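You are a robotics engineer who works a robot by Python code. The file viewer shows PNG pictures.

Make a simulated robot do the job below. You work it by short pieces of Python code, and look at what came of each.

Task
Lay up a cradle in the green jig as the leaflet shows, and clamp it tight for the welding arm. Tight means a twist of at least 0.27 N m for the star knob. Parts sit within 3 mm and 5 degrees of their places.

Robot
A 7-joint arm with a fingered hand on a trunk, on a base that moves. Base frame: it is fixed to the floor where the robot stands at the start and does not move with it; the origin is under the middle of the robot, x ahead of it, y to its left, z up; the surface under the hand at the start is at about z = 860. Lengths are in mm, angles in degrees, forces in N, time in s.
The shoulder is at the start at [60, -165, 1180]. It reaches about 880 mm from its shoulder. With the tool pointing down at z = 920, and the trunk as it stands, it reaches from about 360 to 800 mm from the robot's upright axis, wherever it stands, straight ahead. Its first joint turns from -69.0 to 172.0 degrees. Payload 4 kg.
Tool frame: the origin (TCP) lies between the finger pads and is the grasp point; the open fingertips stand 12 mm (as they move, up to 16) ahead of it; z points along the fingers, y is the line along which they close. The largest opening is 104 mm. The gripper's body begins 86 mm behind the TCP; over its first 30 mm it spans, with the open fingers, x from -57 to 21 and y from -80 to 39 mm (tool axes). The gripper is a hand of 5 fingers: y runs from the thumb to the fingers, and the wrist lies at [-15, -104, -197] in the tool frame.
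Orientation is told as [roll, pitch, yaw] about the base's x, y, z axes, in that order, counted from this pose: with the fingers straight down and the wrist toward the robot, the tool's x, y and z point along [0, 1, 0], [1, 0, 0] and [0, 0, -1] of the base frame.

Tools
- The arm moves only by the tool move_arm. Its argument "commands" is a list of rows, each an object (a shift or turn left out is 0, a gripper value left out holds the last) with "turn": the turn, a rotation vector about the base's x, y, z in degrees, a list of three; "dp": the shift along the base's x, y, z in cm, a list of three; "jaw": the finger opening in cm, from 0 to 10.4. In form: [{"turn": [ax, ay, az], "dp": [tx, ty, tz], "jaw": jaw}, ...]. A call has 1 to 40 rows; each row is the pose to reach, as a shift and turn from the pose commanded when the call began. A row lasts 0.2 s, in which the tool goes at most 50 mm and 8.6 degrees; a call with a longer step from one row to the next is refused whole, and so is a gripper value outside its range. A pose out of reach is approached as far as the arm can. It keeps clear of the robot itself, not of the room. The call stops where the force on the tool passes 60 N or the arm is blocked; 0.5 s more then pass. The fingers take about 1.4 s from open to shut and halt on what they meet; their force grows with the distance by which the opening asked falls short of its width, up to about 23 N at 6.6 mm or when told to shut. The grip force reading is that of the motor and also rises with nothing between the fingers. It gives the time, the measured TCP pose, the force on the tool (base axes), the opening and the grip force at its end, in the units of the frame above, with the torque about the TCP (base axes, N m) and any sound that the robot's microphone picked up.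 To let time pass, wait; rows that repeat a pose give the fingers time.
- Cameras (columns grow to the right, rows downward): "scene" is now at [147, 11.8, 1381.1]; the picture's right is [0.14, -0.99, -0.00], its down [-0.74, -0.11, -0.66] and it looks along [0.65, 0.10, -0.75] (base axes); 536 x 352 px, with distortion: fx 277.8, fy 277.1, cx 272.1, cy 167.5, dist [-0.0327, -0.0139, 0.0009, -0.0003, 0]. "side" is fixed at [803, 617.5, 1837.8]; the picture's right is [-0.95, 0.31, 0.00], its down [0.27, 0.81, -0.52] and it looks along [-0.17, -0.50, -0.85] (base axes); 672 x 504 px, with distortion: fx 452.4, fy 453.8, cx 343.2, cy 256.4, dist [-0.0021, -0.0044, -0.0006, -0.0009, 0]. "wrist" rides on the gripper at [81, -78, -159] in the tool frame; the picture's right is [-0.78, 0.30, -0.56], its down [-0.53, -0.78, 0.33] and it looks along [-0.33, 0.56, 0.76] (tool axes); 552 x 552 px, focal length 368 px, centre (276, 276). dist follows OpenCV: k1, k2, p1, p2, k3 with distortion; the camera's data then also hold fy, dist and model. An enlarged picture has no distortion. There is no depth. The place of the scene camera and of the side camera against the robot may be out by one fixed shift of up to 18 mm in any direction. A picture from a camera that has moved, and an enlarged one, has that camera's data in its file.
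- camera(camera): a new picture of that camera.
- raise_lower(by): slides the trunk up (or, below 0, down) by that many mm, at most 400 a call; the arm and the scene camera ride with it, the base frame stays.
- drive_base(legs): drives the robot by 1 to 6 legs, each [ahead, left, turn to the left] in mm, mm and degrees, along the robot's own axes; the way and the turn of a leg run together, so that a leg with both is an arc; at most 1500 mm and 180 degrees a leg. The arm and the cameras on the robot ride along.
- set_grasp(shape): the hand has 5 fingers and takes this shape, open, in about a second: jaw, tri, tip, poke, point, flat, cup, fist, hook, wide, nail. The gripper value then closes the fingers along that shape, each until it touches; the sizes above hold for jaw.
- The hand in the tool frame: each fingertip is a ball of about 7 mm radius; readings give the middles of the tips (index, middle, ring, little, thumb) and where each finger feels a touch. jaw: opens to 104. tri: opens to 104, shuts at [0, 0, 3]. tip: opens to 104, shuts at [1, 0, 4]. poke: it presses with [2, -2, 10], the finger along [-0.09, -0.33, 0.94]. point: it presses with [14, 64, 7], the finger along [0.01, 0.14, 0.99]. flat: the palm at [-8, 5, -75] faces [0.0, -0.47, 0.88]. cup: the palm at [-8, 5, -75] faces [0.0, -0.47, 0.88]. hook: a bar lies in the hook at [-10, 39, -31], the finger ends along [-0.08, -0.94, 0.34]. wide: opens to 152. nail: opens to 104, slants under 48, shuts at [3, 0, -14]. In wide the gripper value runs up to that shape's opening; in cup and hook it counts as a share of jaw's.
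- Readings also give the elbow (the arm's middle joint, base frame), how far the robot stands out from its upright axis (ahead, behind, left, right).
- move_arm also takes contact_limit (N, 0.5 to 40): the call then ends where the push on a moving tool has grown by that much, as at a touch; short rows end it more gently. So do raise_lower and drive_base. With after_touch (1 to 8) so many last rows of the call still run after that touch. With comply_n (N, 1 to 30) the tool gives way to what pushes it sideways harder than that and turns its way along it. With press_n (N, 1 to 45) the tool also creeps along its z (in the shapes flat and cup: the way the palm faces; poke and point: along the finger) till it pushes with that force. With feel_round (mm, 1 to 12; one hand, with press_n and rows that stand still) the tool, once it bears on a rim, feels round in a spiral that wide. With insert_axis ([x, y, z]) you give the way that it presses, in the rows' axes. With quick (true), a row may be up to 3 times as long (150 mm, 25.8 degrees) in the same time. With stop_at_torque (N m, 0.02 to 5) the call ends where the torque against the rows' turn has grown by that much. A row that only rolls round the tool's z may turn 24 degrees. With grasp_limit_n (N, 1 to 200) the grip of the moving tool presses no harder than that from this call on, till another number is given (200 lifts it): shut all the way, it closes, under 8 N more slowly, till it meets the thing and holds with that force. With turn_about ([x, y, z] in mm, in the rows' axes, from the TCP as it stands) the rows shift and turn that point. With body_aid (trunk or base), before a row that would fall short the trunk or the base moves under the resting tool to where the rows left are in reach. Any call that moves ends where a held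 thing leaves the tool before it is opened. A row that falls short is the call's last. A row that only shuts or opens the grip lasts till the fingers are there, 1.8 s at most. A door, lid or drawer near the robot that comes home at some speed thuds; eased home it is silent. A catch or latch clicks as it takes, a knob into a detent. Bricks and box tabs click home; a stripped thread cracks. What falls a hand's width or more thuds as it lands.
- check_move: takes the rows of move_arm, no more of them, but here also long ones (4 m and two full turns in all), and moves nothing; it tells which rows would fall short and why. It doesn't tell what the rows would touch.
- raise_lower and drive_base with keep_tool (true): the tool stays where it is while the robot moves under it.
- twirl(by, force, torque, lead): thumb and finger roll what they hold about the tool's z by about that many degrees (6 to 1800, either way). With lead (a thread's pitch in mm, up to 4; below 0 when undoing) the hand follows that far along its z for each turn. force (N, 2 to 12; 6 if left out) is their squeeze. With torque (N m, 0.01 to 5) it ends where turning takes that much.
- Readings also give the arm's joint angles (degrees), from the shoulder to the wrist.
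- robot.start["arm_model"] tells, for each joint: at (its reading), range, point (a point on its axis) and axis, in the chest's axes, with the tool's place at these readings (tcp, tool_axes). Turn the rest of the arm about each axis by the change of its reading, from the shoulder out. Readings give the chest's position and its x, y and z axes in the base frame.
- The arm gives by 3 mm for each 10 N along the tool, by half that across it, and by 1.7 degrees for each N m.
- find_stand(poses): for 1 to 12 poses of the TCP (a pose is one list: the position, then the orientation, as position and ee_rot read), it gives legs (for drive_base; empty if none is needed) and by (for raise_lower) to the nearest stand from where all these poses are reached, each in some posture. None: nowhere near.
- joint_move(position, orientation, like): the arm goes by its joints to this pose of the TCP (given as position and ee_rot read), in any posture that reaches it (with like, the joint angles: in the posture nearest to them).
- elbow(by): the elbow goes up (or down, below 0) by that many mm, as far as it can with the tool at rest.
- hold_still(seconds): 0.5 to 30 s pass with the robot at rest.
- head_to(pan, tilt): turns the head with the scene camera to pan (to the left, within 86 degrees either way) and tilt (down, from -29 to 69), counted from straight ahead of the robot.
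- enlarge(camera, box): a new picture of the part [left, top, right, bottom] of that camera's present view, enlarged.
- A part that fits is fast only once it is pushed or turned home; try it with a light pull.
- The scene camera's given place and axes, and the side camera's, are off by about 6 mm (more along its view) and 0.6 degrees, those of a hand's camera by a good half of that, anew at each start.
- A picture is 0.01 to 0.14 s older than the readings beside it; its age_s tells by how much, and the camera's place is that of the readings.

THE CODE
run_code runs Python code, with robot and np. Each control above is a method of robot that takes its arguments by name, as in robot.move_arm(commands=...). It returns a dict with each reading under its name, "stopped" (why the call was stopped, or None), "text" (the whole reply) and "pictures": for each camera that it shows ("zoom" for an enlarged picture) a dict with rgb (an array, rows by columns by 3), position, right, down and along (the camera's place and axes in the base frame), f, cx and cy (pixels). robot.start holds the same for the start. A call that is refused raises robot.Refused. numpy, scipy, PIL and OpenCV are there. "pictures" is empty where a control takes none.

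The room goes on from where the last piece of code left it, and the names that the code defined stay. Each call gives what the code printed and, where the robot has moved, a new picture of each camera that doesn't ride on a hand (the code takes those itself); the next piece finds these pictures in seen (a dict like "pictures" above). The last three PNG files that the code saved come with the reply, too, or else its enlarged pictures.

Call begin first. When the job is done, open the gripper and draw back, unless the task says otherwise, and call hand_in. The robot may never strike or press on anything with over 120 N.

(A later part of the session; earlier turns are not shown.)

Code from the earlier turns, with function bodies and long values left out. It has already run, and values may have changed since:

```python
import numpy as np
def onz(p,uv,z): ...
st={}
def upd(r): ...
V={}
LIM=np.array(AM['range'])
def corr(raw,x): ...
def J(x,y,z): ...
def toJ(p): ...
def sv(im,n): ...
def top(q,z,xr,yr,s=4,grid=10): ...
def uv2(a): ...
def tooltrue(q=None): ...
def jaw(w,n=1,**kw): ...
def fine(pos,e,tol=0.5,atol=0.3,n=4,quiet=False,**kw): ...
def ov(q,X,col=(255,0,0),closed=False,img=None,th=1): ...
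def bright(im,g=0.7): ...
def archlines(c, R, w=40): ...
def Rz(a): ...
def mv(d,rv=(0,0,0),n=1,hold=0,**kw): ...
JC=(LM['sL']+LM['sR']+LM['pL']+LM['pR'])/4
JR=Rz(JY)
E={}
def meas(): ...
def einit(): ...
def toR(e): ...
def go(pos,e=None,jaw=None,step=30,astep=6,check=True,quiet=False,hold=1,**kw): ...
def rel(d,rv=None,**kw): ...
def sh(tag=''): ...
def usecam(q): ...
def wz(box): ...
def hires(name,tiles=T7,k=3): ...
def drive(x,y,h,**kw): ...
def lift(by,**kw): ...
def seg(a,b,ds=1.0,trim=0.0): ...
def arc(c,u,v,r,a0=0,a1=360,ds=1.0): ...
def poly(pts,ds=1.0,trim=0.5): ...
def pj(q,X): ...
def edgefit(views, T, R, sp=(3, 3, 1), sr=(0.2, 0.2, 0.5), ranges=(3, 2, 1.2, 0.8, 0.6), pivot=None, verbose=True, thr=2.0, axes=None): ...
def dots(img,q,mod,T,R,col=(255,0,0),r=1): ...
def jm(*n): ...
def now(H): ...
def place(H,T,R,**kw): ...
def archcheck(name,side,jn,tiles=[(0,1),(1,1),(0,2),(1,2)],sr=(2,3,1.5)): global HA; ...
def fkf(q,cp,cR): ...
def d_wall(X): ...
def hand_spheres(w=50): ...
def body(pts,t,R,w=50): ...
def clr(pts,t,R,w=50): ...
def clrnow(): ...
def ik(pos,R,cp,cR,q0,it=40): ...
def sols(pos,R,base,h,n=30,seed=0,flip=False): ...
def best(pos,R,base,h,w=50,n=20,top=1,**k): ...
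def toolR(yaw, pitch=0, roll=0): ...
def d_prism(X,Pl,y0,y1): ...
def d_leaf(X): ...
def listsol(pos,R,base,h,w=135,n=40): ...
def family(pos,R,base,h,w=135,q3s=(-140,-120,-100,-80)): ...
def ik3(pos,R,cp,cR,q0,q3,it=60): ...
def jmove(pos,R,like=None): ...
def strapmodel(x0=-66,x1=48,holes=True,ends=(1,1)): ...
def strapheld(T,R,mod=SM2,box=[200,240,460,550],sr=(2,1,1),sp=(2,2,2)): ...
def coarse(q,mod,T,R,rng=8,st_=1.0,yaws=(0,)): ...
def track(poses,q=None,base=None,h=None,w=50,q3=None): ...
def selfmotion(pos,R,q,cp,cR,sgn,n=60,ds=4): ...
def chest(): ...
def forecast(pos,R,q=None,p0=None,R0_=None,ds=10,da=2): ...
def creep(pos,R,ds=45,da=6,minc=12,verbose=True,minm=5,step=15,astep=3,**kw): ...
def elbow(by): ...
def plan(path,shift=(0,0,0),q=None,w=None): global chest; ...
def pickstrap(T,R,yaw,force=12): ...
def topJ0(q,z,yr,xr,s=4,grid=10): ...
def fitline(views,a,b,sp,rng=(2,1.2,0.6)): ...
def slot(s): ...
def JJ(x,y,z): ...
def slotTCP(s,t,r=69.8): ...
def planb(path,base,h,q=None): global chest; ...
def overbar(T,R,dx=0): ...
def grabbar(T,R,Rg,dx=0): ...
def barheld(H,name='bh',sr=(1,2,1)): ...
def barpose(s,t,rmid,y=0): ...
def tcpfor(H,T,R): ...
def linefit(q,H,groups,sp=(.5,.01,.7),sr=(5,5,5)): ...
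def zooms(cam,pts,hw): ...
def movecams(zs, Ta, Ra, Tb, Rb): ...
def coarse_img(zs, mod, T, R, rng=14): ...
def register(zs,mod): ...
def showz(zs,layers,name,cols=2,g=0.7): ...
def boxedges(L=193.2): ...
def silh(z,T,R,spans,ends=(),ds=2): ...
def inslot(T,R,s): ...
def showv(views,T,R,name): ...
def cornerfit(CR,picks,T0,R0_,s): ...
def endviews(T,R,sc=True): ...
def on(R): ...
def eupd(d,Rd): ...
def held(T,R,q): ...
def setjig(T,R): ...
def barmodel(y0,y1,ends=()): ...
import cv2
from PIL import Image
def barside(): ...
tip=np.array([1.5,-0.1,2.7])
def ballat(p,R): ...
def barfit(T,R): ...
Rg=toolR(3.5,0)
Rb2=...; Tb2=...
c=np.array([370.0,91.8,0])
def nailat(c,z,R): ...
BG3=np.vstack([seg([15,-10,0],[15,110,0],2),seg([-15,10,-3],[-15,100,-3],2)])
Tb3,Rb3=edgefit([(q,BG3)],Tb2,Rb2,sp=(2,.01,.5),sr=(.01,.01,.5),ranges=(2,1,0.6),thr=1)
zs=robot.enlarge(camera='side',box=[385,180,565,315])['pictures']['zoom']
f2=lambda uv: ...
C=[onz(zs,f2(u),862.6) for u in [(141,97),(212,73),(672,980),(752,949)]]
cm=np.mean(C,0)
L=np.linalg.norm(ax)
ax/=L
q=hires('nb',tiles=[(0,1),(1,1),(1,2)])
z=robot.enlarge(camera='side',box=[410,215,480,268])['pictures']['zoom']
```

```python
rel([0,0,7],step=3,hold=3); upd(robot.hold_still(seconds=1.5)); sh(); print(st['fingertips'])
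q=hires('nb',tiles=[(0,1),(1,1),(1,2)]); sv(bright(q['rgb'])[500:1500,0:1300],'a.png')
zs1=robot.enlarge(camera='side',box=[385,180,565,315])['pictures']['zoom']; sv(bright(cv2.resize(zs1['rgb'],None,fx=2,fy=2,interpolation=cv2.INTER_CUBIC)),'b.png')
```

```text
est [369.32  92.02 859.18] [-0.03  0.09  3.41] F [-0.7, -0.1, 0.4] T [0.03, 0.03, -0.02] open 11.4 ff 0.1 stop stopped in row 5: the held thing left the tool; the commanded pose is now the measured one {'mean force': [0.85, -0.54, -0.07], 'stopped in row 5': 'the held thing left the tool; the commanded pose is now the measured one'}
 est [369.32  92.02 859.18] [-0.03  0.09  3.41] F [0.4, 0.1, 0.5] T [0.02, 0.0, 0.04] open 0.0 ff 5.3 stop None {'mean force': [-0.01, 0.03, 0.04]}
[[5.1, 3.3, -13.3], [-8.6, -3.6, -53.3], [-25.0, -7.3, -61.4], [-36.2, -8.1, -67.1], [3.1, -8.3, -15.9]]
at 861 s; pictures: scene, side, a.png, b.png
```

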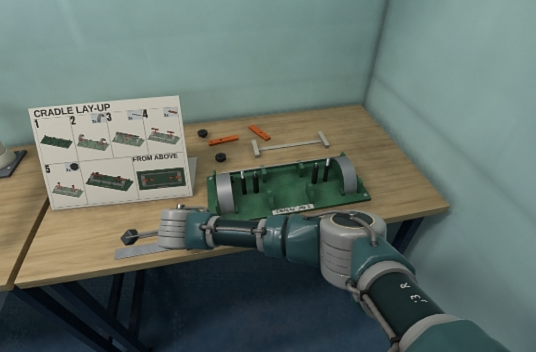

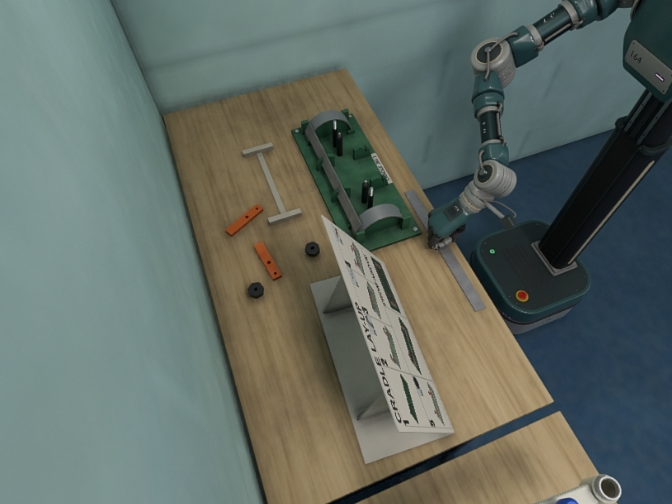

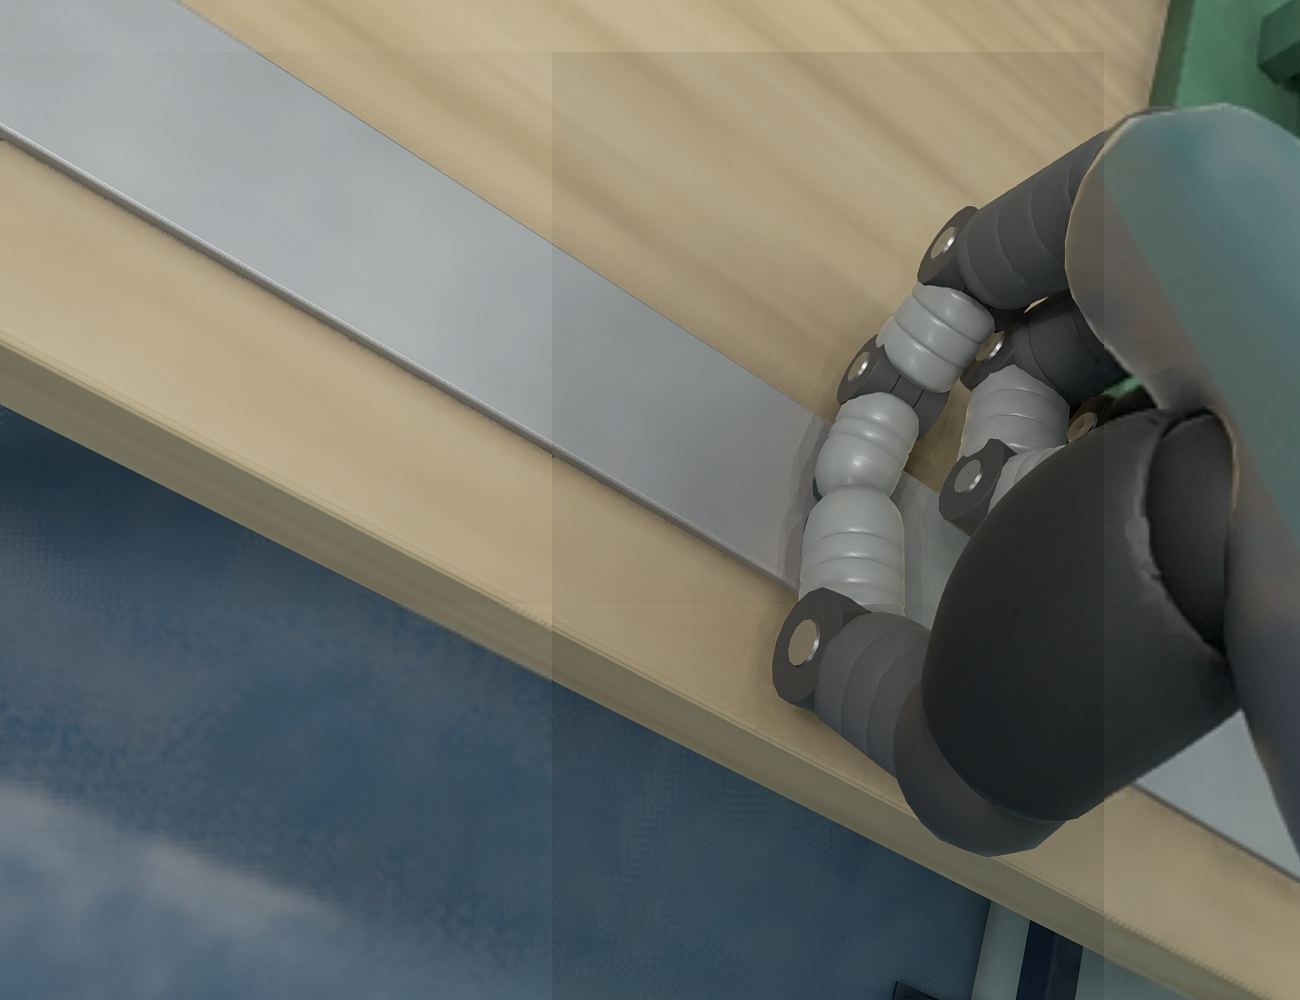

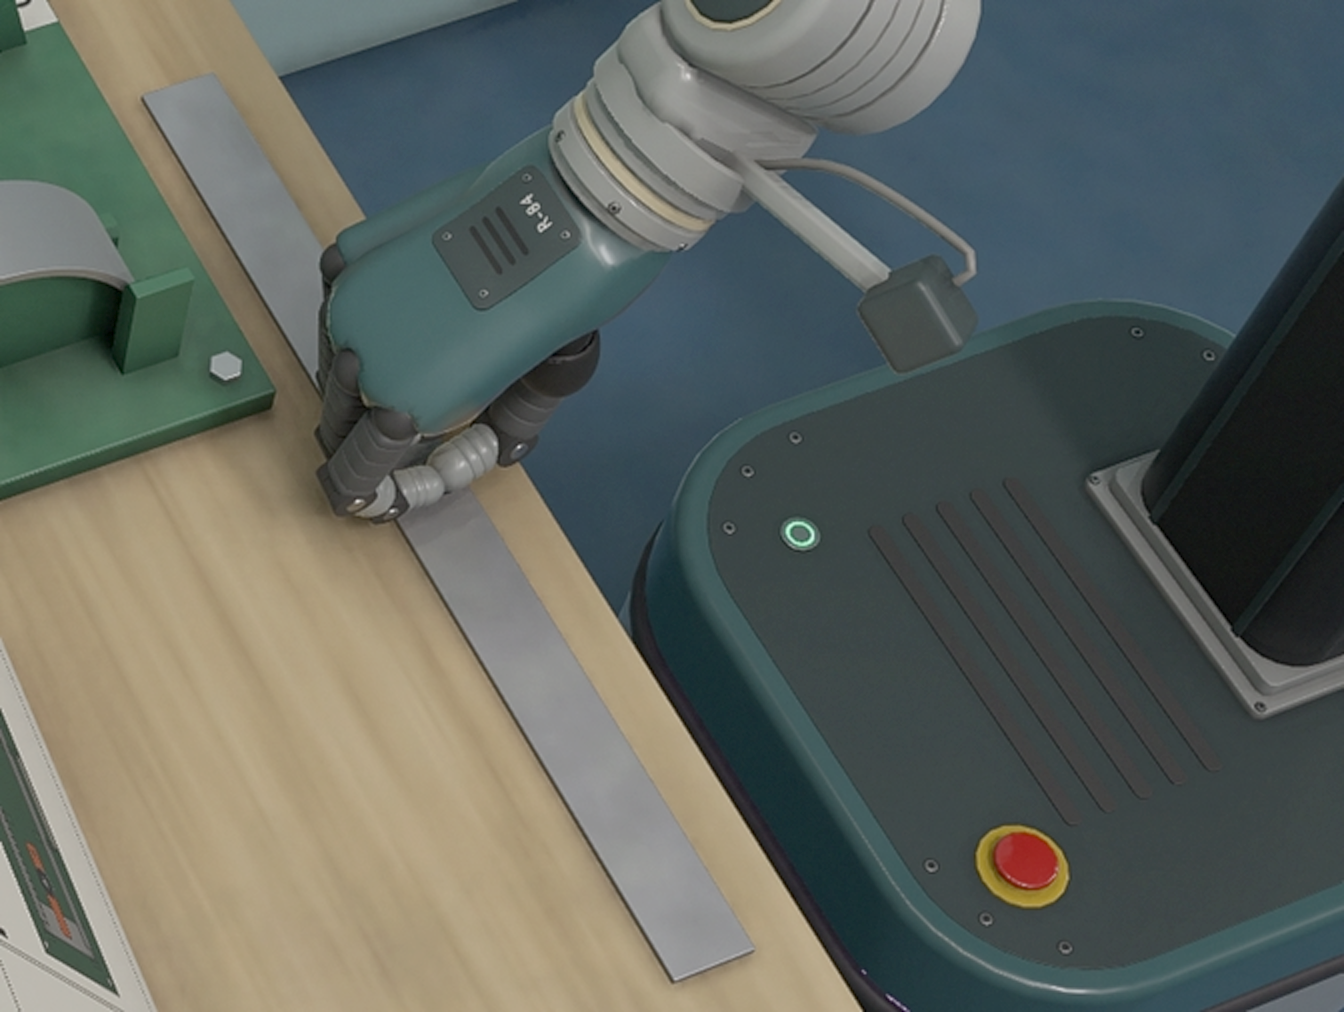

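```python
rel([0,0,70],step=15)
upd(robot.head_to(pan=35,tilt=40))
r=robot.camera(camera='scene'); sc=r['pictures']['scene']
Image.fromarray(cv2.resize(sc['rgb'],None,fx=2.5,fy=2.5,interpolation=cv2.INTER_CUBIC)).save('a.png')
zg=robot.enlarge(camera='side',box=[480,370,660,504])['pictures']['zoom']; sv(bright(cv2.resize(zg['rgb'],None,fx=2,fy=2,interpolation=cv2.INTER_CUBIC)),'b.png')
```

```text
est [369.26  91.45 928.29] [-0.02  0.05  3.43] F [0.2, -0.8, -0.4] T [-0.02, 0.02, -0.04] open 0.0 ff 5.0 stop None
at 864 s; pictures: scene, side, a.png, b.png
```

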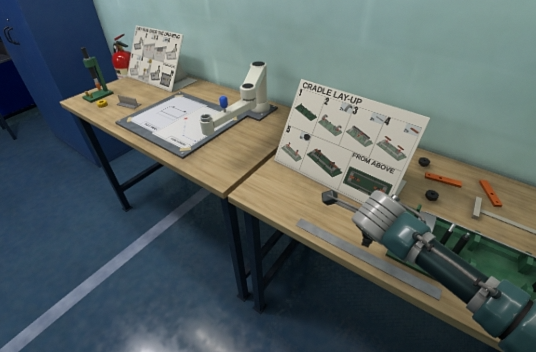

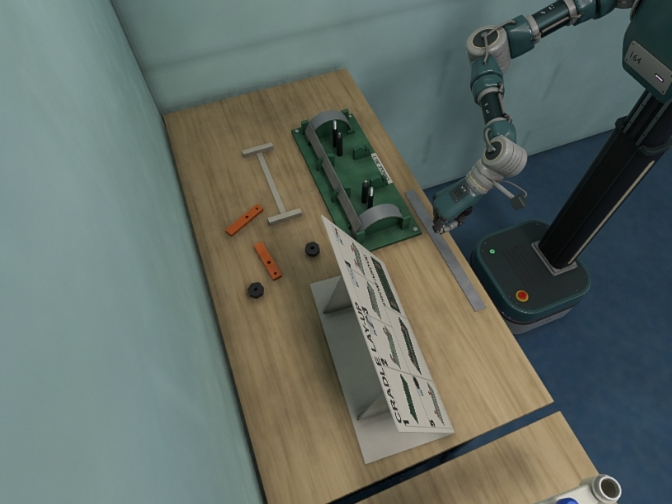

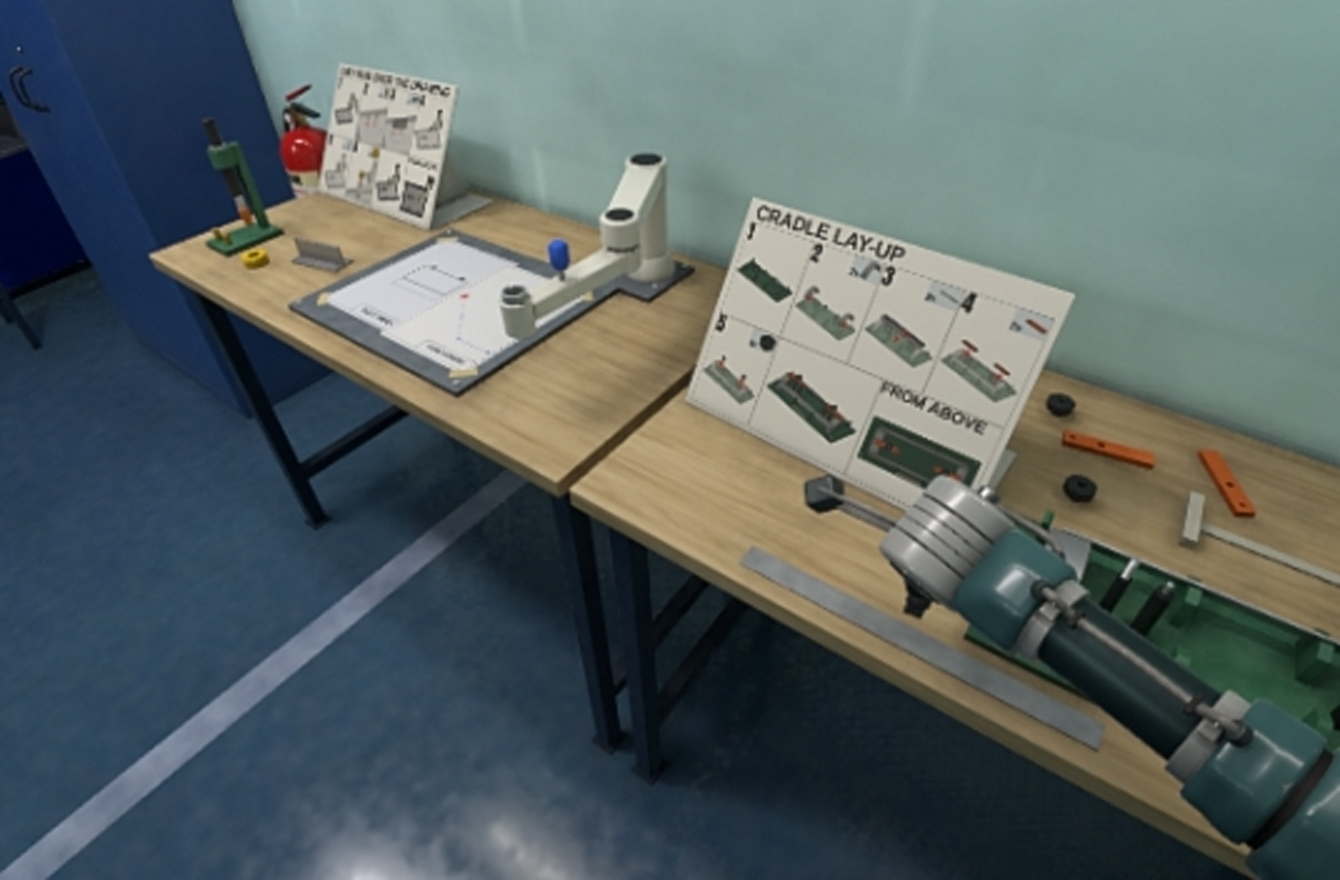

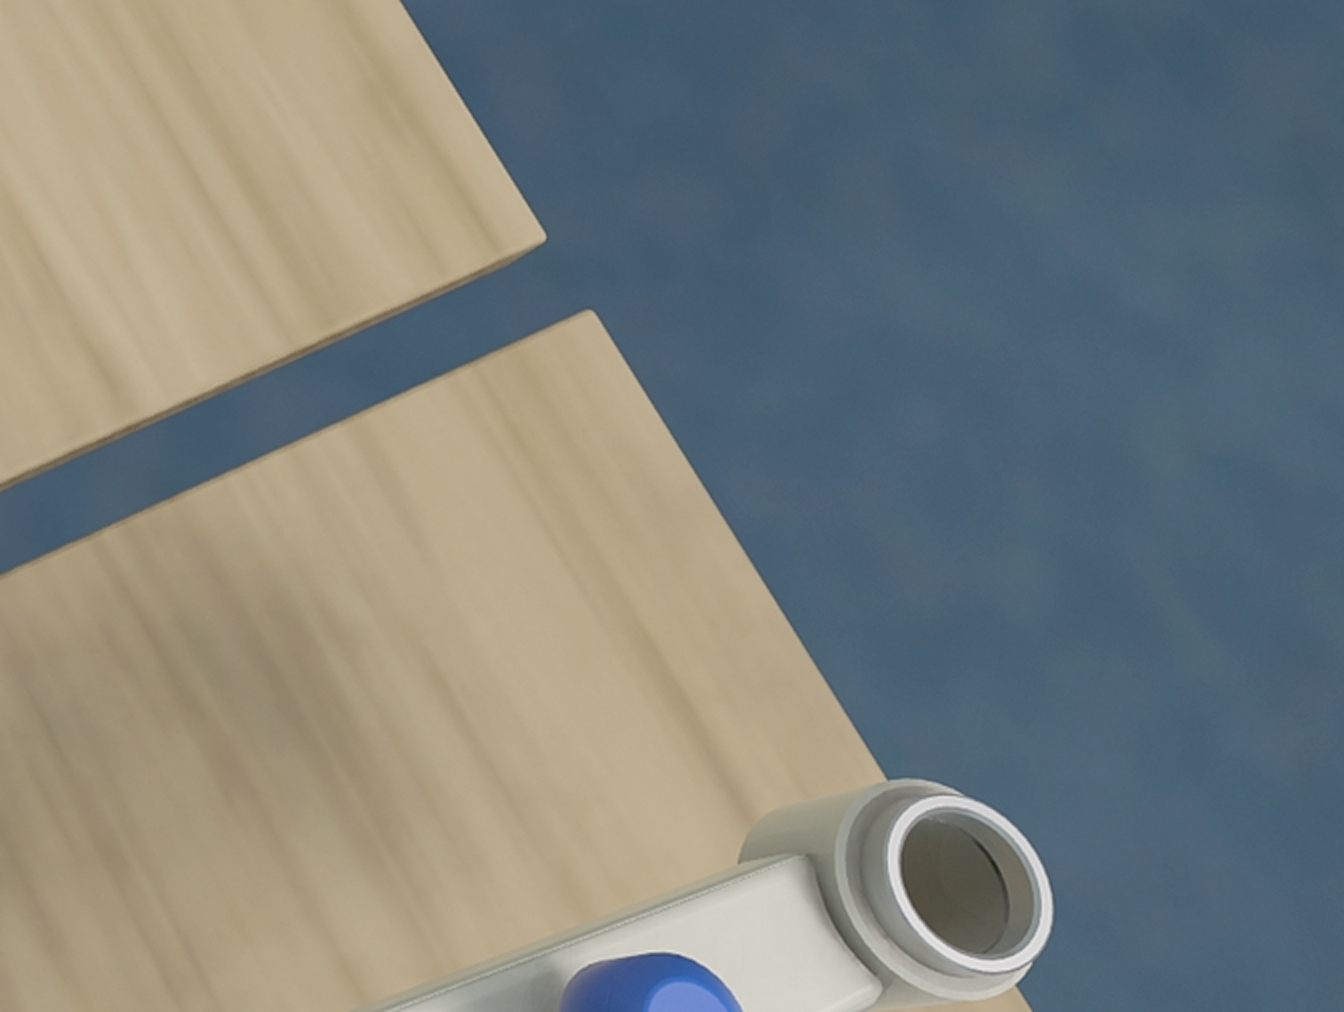

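```python
for u in [(547,238),(593,309),(0,486),(0,575),(402,0),(886,778)]:
    p=onz(zg,f2(u),860); print(u,p,toJ(p))
for u in [(572,487),(558,482),(457,394),(690,370),(610,290),(688,402)]:
    p=onz(sc,((u[0]-0.75)/2.5,(u[1]-0.75)/2.5),860); print(u,p,toJ(p))
```

```text
(547, 238) [302.08 529.21 860.  ] [-174.29  728.48  859.55]
(593, 309) [300.5  550.59 860.  ] [-174.62  749.92  859.56]
(0, 486) [482.59 540.28 860.  ] [  6.56 729.02 859.57]
(0, 575) [493.28 560.93 860.  ] [ 18.44 749.01 859.58]
(402, 0) [305.03 454.86 860.  ] [-175.67  654.09  859.51]
(886, 778) [293.59 680.07 860.  ] [-173.97  879.59  859.62]
(572, 487) [314.5  529.21 860.  ] [-161.89  727.76  859.55]
(558, 482) [309.6  550.15 860.  ] [-165.55  748.96  859.56]
(457, 394) [345.79 807.89 860.  ] [-114.41 1004.14  859.69]
(690, 370) [613.28 566.91 860.  ] [138.58 747.99 859.59]
(610, 290) [721.81 839.8  860.  ] [ 262.83 1014.09  859.74]
(688, 402) [547.26 519.51 860.  ] [ 69.91 704.52 859.56]
at 864 s; pictures: none, as the robot has not moved
```

```python
q=V['pk']
for u in [(137,397),(181,419),(203,410),(369,530),(405,551)]:
    print(u,toJ(onz(q,(u[0],u[1]+300),872.3)))
for u in [(65,113),(0,70),(362,50)]:
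    print('leaf',u,toJ(onz(q,(u[0],u[1]+300),860)))
off=np.array([369.85,91.3,862.6])-cm; print(off)
for u,zz in [((122,372),872),((178,355),872),((273,390),872),((226,366),875)]:
    print('side',u,toJ(onz(zs,f2(u),zz)+off))
```

```text
(137, 397) [-72.78 214.59 871.6 ]
(181, 419) [-71.75 205.99 871.59]
(203, 410) [-65.25 204.5  871.59]
(369, 530) [-72.21 163.81 871.57]
(405, 551) [-72.23 155.19 871.57]
leaf (65, 113) [ 35.67 286.98 859.35]
leaf (0, 70) [ 35.94 304.18 859.36]
leaf (362, 50) [230.79 273.72 859.36]
[ 6.52 -4.5   0.  ]
side (122, 372) [-53.2  210.04 871.3 ]
side (178, 355) [-74.58 210.73 871.29]
side (273, 390) [-98.77 236.39 871.3 ]
side (226, 366) [-86.8  222.92 874.3 ]
at 864 s; pictures: none, as the robot has not moved
```

```python
print(st['robot x, y, heading'],st['chest position'],LIM)
Rp=toolR(3.4,-15)
path=[(JJ(-157,440,930),Rp),(JJ(-157,440,867),Rp),(JJ(-50,440,867),Rp),(JJ(-50,440,930),Rp),(JJ(-125,150,930),Rp),(JJ(-125,150,867),Rp),(JJ(-175,170,867),Rp),(JJ(-207,146,930),toolR(-25)),(JJ(-207,146,862),toolR(-25)),(JJ(-130,115,900),toolR(-17)),(JJ(-66,283,930),toolR(-17)),(JJ(-66,283,873),toolR(-17)),(JJ(-66,450,915),toolR(3.4)),(JJ(-66,450,915),toolR(3.4,-58.5)),(JJ(-66,450,955),toolR(3.4,-58.5)),(JJ(-66,0,955),toolR(3.4,-58.5)),(slotTCP(-1,0,67),toolR(3.4,-58.5))]
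for by in (60,):
    b=(-230-(by+44)*0.06,by,3.6); print(b)
    planb(path,b,1292)
```

```text
[-229.8, -43.7, 3.6] [-224.7, -43.2, 1292.4] [[ -66.  170.]
 [ -23.  147.]
 [-147.  147.]
 [   2.  144.]
 [-164.  164.]
 [-115.  115.]
 [-172.  172.]]
(-236.24, 60, 3.6)
   [335. 242. 930.] [ 62.   6. -91.  85.  10. -80.  89.] (29, 2) clr 156 elbow [ 136.  -96. 1133.]
   [335. 242. 867.] [ 57.   4. -94.  77.   5. -73.  92.] (27, 2) clr 160 elbow [ 121.  -86. 1108.]
   [442. 249. 867.] [ 61.  -5. -91.  49.  12. -54.  84.] (18, 2) clr 64 elbow [ 127.  -32. 1132.]
   [442. 249. 930.] [ 66.  -1. -88.  59.  16. -62.  81.] (19, 2) clr 68 elbow [ 144.  -53. 1157.]
   [384. -45. 930.] [ 63.  48. -89. 102.  14. -55.  81.] (24, 2) clr 95 elbow [  64. -326. 1184.]
   [384. -45. 867.] [ 57.  45. -90.  94.   6. -50.  86.] (43, 4) clr 171 elbow [  63. -311. 1154.]
   [333. -28. 867.] [ 54.  47. -91. 104.   1. -58.  90.] (40, 4) clr 174 elbow [  49. -320. 1146.]
   [302. -54. 930.] [ 59.  45. -82. 111.  28. -88.  96.] (27, 6) clr 200 elbow [  68. -313. 1166.]
   [302. -54. 862.] [ 54.  43. -85. 103.  22. -81.  99.] (28, 6) clr 238 elbow [  62. -301. 1139.]
   [381. -81. 900.] [ 61.  44. -83.  93.  31. -69.  82.] (35, 6) clr 212 elbow [  77. -305. 1170.]
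   [435.  91. 930.] [ 67.  16. -82.  71.  32. -76.  82.] (39, 2) clr 85 elbow [ 147. -153. 1168.]
   [435.  91. 873.] [ 63.  13. -84.  64.  29. -70.  83.] (36, 2) clr 59 elbow [ 139. -139. 1144.]
   [425. 258. 915.] [ 68.  -6. -85.  48.  35. -63.  67.] (17, 2) clr 59 elbow [ 143.  -23. 1169.]
   [425. 258. 915.] [  56.   -7. -108.   51.  -37.  -75.  124.] (16, 2) clr 88 elbow [ 104.  -24. 1098.]
   [425. 258. 955.] [  59.   -3. -106.   60.  -34.  -78.  118.] (17, 2) clr 114 elbow [ 121.  -43. 1116.]
   [ 452. -192.  955.] [  67.   53. -117.   82.  -57.  -61.  151.] (21, 7) clr 120 elbow [  50. -347. 1201.]
   [ 458. -191.  908.] [  62.   47. -117.   71.  -59.  -63.  157.] (15, 7) clr 283 elbow [  62. -322. 1171.]
at 864 s; pictures: none, as the robot has not moved
```

```python
rel([0,0,30],quiet=True)
upd(robot.head_to(pan=0,tilt=42))
drive(-225,66,3.6); einit(); sh(); print(st['robot x, y, heading'])
upd(robot.set_grasp(shape='poke'))
ok=creep(J(-140,380,950),Rp,verbose=False,contact_limit=5); assert ok
q=hires('pk',tiles=[(1,1),(0,1),(1,2),(0,2),(2,2)])
Tb,Rb=np.array([369.85,91.3,862.6]),Rz(3.6)
BF3=np.vstack([seg([15,20,0],[15,190,0],2),seg([-15,20,0],[-15,190,0],2)])
im=bright(q['rgb']); dots(im,q,boxedges(),Tb,Rb); dots(im,q,jm('bNL','bFL'),JC,JR,(0,255,255)); sv(im,'a.png')
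```

```text
drive est [374.65 202.17 957.65] [-0.16  0.09  3.61] F [-1.1, -0.2, -0.1] T [0.01, 0.01, -0.01] open 0.0 ff 4.7 stop None 
base [-223.8, 65.1, 3.5]
 est [374.65 202.17 957.65] [-0.16  0.09  3.61] F [-1.1, -0.2, -0.1] T [0.01, 0.01, -0.01] open 0.0 ff 4.7 stop None 
[-223.8, 65.1, 3.5]
[356.71 183.36 950.45] [ 62.  17. -88.  96.  11. -80.  86.] [148.4, -150.2, 1140.9] ((180, 'hand6'), (475, 'elbow')) [-0.5, 0.5, 0.3]
at 872 s; pictures: scene, side, a.png
```

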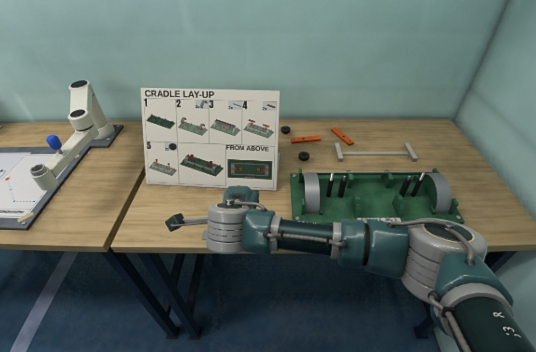

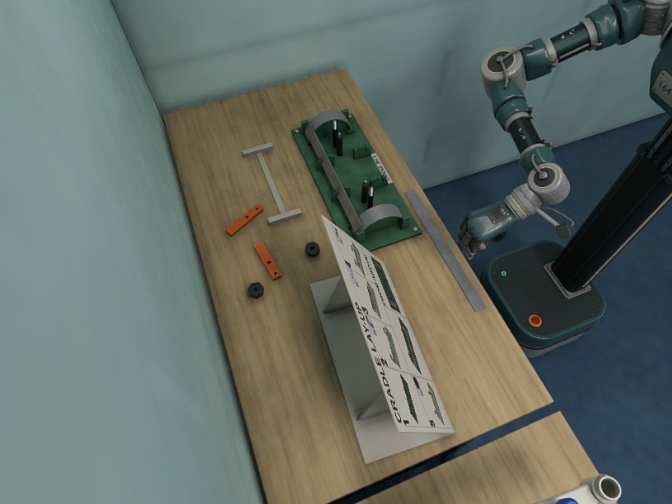

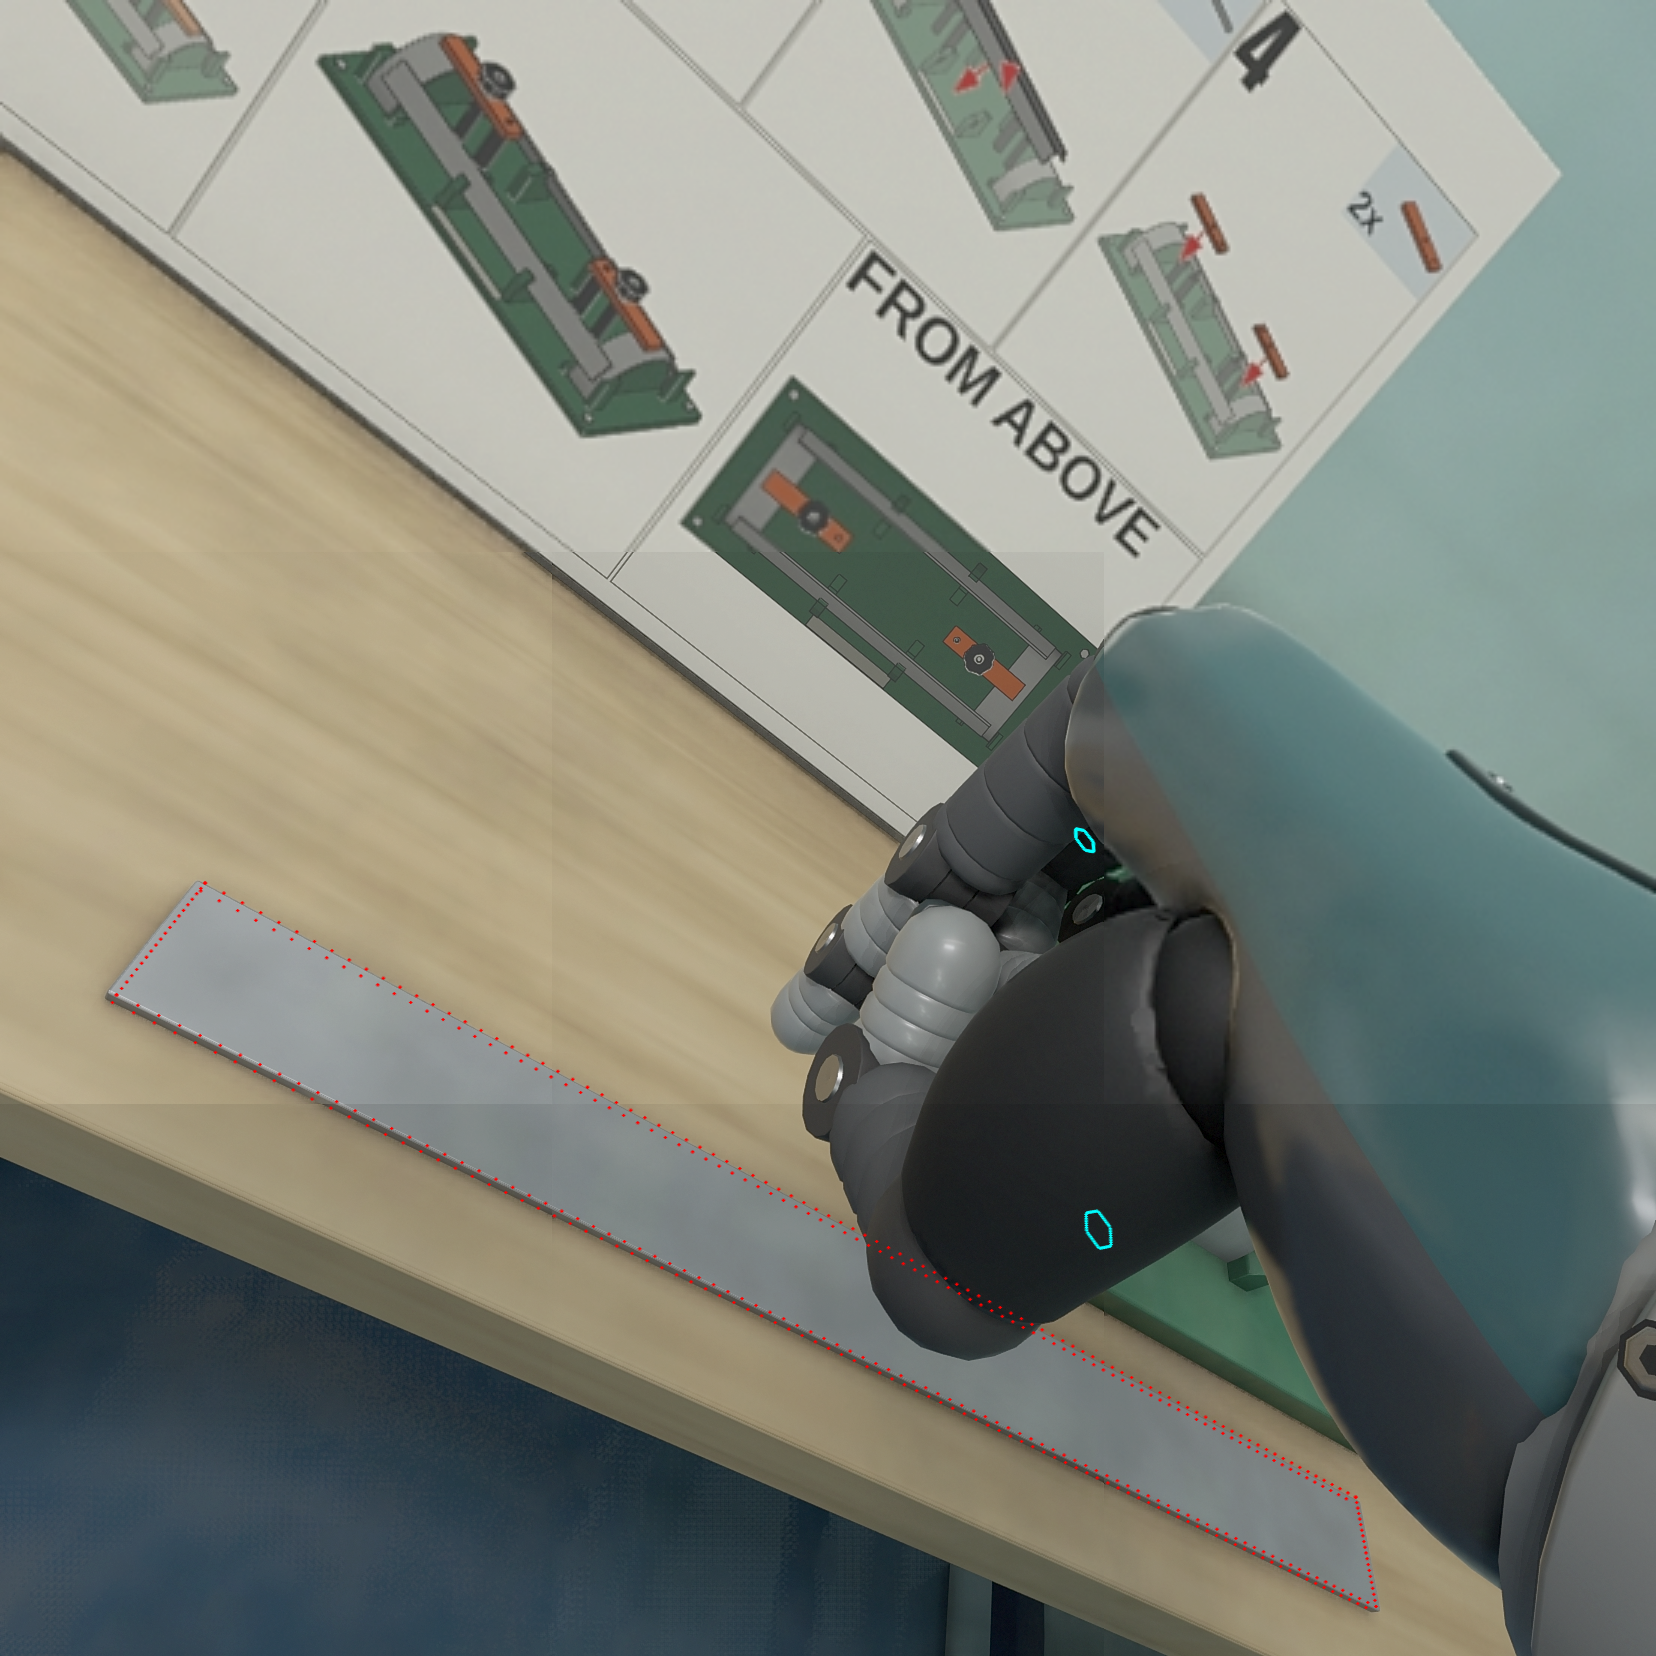

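```python
def yawof(R): return np.degrees(np.arctan2(R[1,0],R[0,0]))
BT_=np.vstack([seg([15,-190,0],[15,190,0],4),seg([-15,-190,0],[-15,190,0],4),seg([-13,193.2,0],[13,193.2,0],1),seg([-13,-193.2,0],[13,-193.2,0],1)])
def sidepic(box=[370,165,570,315]):
    z=robot.enlarge(camera='side',box=box)['pictures']['zoom']; z=dict(z); z['position']=np.asarray(z['position'])+off; return z
def sidebar(T,R,rng=10,yaws=(-3,-2,-1,0,1,2,3),**kw):
    z=sidepic()
    if rng: T,R=coarse(z,BT_,T,R,rng=rng,yaws=yaws)
    T,R=edgefit([(z,BT_)],T,R,sp=(2,2,.01),sr=(.01,.01,1),ranges=(2,1.5,1),thr=1,verbose=False)
    print('bar J',toJ(T),'phi',round(3.4-yawof(R),2),'ends',toJ(T+R@[0,-193.2,0])[:2],toJ(T+R@[0,193.2,0])[:2])
    im=bright(z['rgb']); dots(im,z,BT_,T,R,r=0.7); sv(cv2.resize(im,None,fx=1.6,fy=1.6,interpolation=cv2.INTER_CUBIC),'a.png')
    return T,R
Tb,Rb=sidebar(Tb,Rb,rng=3,yaws=(0,))
def touchdown(p,R):
    ok=creep(ballat(J(p[0],p[1],885),R),R,verbose=False,contact_limit=4); assert ok
    go(ballat(J(p[0],p[1],872),R),R,step=4,contact_limit=3,quiet=True); assert not st['stopped']
    go(ballat(J(p[0],p[1],860),R),R,step=1,contact_limit=2,quiet=True)
    print('ball',toJ(E['p']+E['R']@tip),st.get('touch'))
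touchdown((-158,455),Rp)
rel([0,0,0.8],quiet=True)
rel(JR@[45,-2,0],step=4,contact_limit=6,hold=2); print(st['fingertips'][0])
Tb,Rb=sidebar(Tb+JR@[20,0,0],Rz(-6)@Rb)
```

```text
bar J [-133.03  287.65  861.93] phi 0.05 ends [-133.01   94.45] [-133.05  480.85]
[333.92 256.06 888.28] [ 57.   4. -92.  82.   5. -78.  92.] [131.7, -77.2, 1110.5] ((172, 'hand6'), (552, 'elbow')) [0.3, -1.2, -0.2] 
ball [-159.25  455.39  866.45] [[5.2, 3.9, 10.8], None, None, None, None]
 est [377.73 256.5  870.38] [  0.1  -15.06   3.52] F [-0.3, -0.6, -0.5] T [-0.02, 0.0, -0.04] open 0.0 ff 0.1 stop None {'mean force': [-1.11, -0.02, 0.56], 'touch': [[4.6, 6.1, 8.0], None, None, None, None]}
[3.1, -0.3, 3.5]
bar J [-110.43  285.07  861.93] phi 6.64 ends [-132.58   93.14] [-88.27 476.99]
at 885 s; pictures: scene, side, a.png
```

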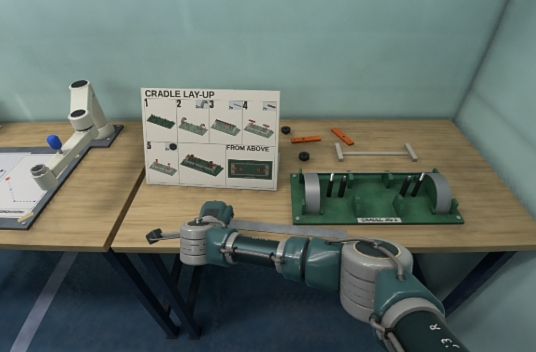

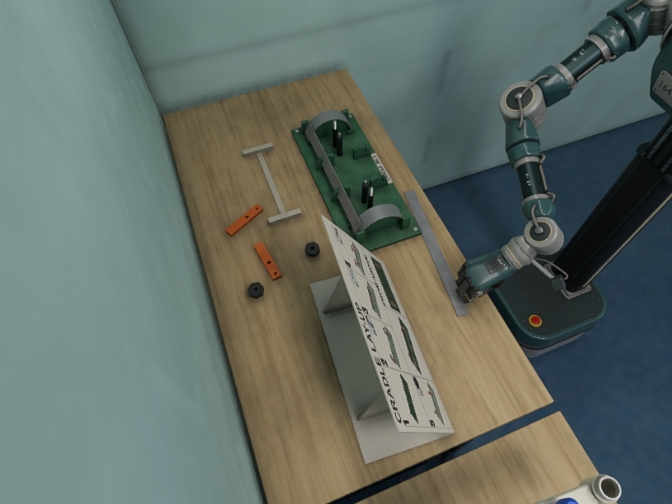

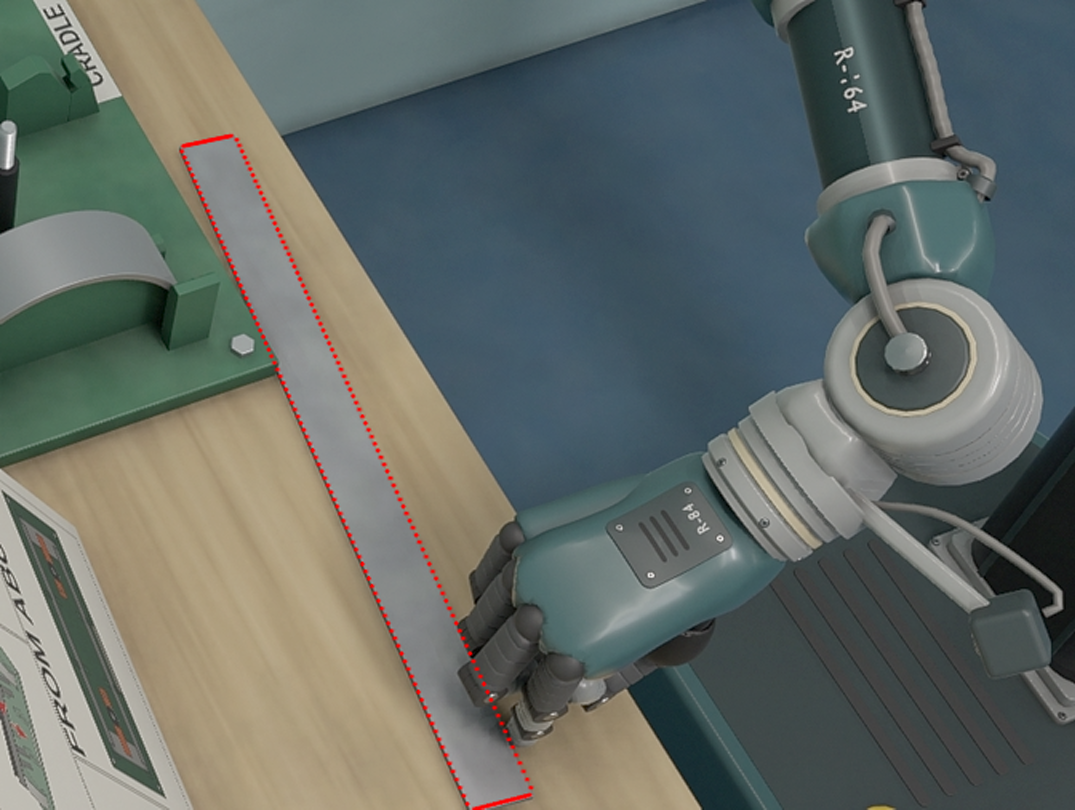

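```python
def sidepic(box=[350,170,560,328]):
    z=robot.enlarge(camera='side',box=box)['pictures']['zoom']; z=dict(z); z['position']=np.asarray(z['position'])+off; return z
rel(JR@[40,-5,0],step=4,contact_limit=6,hold=2); assert not st['stopped']
Q=J(-115,242,862.6)
def rotabout(T,R,Q,a): return Q+Rz(a)@(T-Q),Rz(a)@R
Tb,Rb=sidebar(*rotabout(Tb,Rb,Q,-10.7),rng=6,yaws=(-2,-1,0,1,2))
rel(JR@[38,-10,0],step=4,contact_limit=6,hold=2); assert not st['stopped']
Tb,Rb=sidebar(*rotabout(Tb,Rb,Q,-10.5),rng=6,yaws=(-2,-1,0,1,2))
```

```text
est [418.02 253.82 870.45] [  0.11 -15.1    3.53] F [-0.8, -0.5, 0.8] T [-0.03, 0.01, 0.0] open 0.0 ff 0.0 stop None {'mean force': [-1.02, 0.17, -0.15], 'touch': [[-3.0, 3.7, 7.8], None, None, None, None]}
bar J [-101.31  284.82  861.93] phi 17.83 ends [-160.28  100.84] [-42.34 468.8 ]
 est [456.97 246.51 870.55] [  0.1  -15.15   3.54] F [0.0, 0.7, 0.7] T [0.02, 0.02, 0.02] open 0.0 ff 0.0 stop None {'mean force': [-0.85, 0.19, 0.32], 'touch': [[-3.2, 5.0, 8.0], None, None, None, None]}
bar J [-92.74 282.8  861.93] phi 29.05 ends [-186.39  113.81] [  0.9  451.79]
at 890 s; pictures: scene, side, a.png
```

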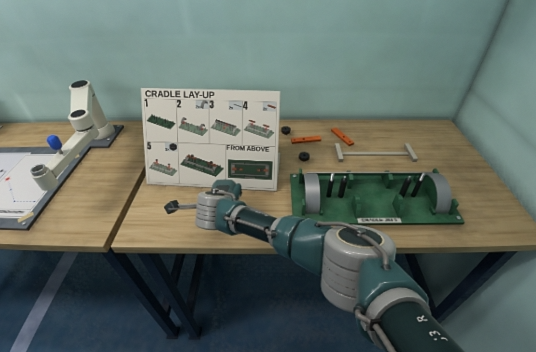

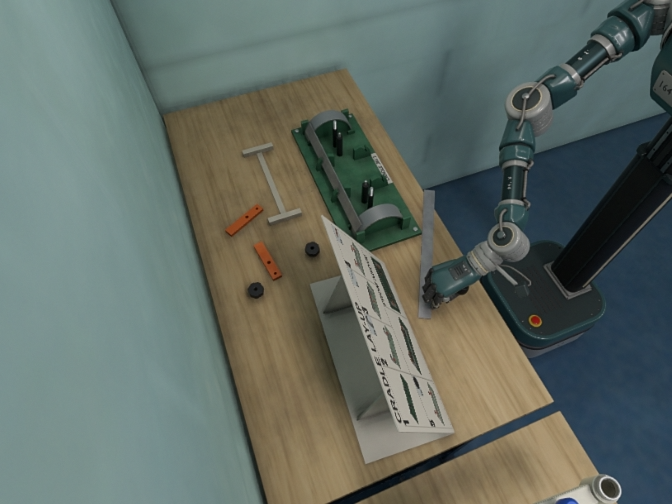

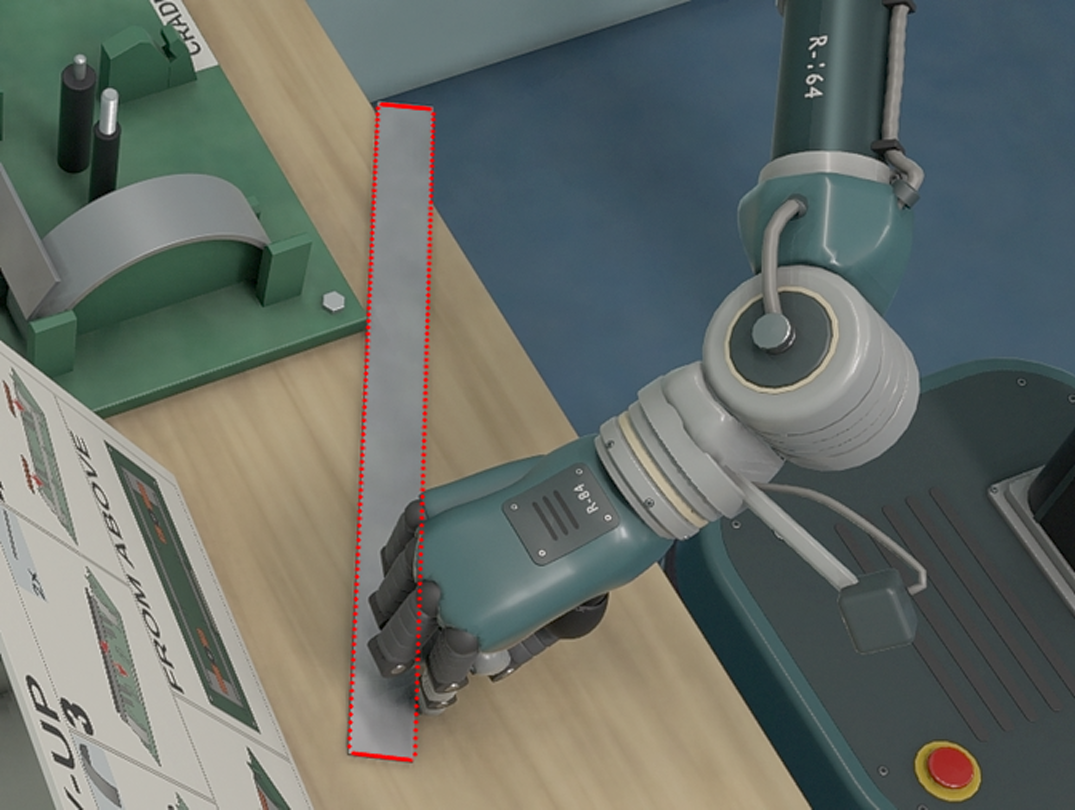

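```python
rel(JR@[-6,2,0],quiet=True); rel([0,0,45],step=10,quiet=True)
pS=toJ(Tb+Rb@[27,-135,0]); print(pS)
ok=creep(ballat(J(pS[0]-10,pS[1],925),Rp),Rp,verbose=False,contact_limit=4,ds=60); assert ok
touchdown(pS[:2],Rp)
rel([0,0,0.6],quiet=True)
rel(Rb@[-22,2,0],step=3,contact_limit=5,hold=2); assert not st['stopped']
Lend=Tb+Rb@[0,193,0]
Tb,Rb=sidebar(*rotabout(Tb,Rb,Lend,-2.7),rng=5,yaws=(-2,-1,0,1,2))
```

```text
[-134.56  151.63  861.91]
[364.47 -45.73 928.69] [ 59.  51. -87. 109.  11. -59.  82.] [60.1, -334.3, 1178.0] ((207, 'hand2'), (298, 'elbow')) [0.3, 1.3, 0.5] 
[374.71 -45.69 888.44] [ 57.  49. -89. 103.   7. -54.  85.] [61.2, -325.7, 1156.3] ((185, 'hand2'), (310, 'elbow')) [0.1, -0.1, -0.6] 
ball [-134.37  151.38  865.42] None
 est [356.03 -35.18 870.11] [  0.2  -15.02   3.15] F [1.5, -0.1, 0.2] T [-0.02, -0.01, 0.02] open 0.0 ff 0.0 stop None {'mean force': [0.65, -0.87, 1.85], 'touch': [[4.4, -2.6, 6.2], None, None, None, None]}
bar J [-97.74 287.02 861.93] phi 30.88 ends [-196.72  121.1 ] [  1.25 452.93]
at 916 s; pictures: scene, side, a.png
```

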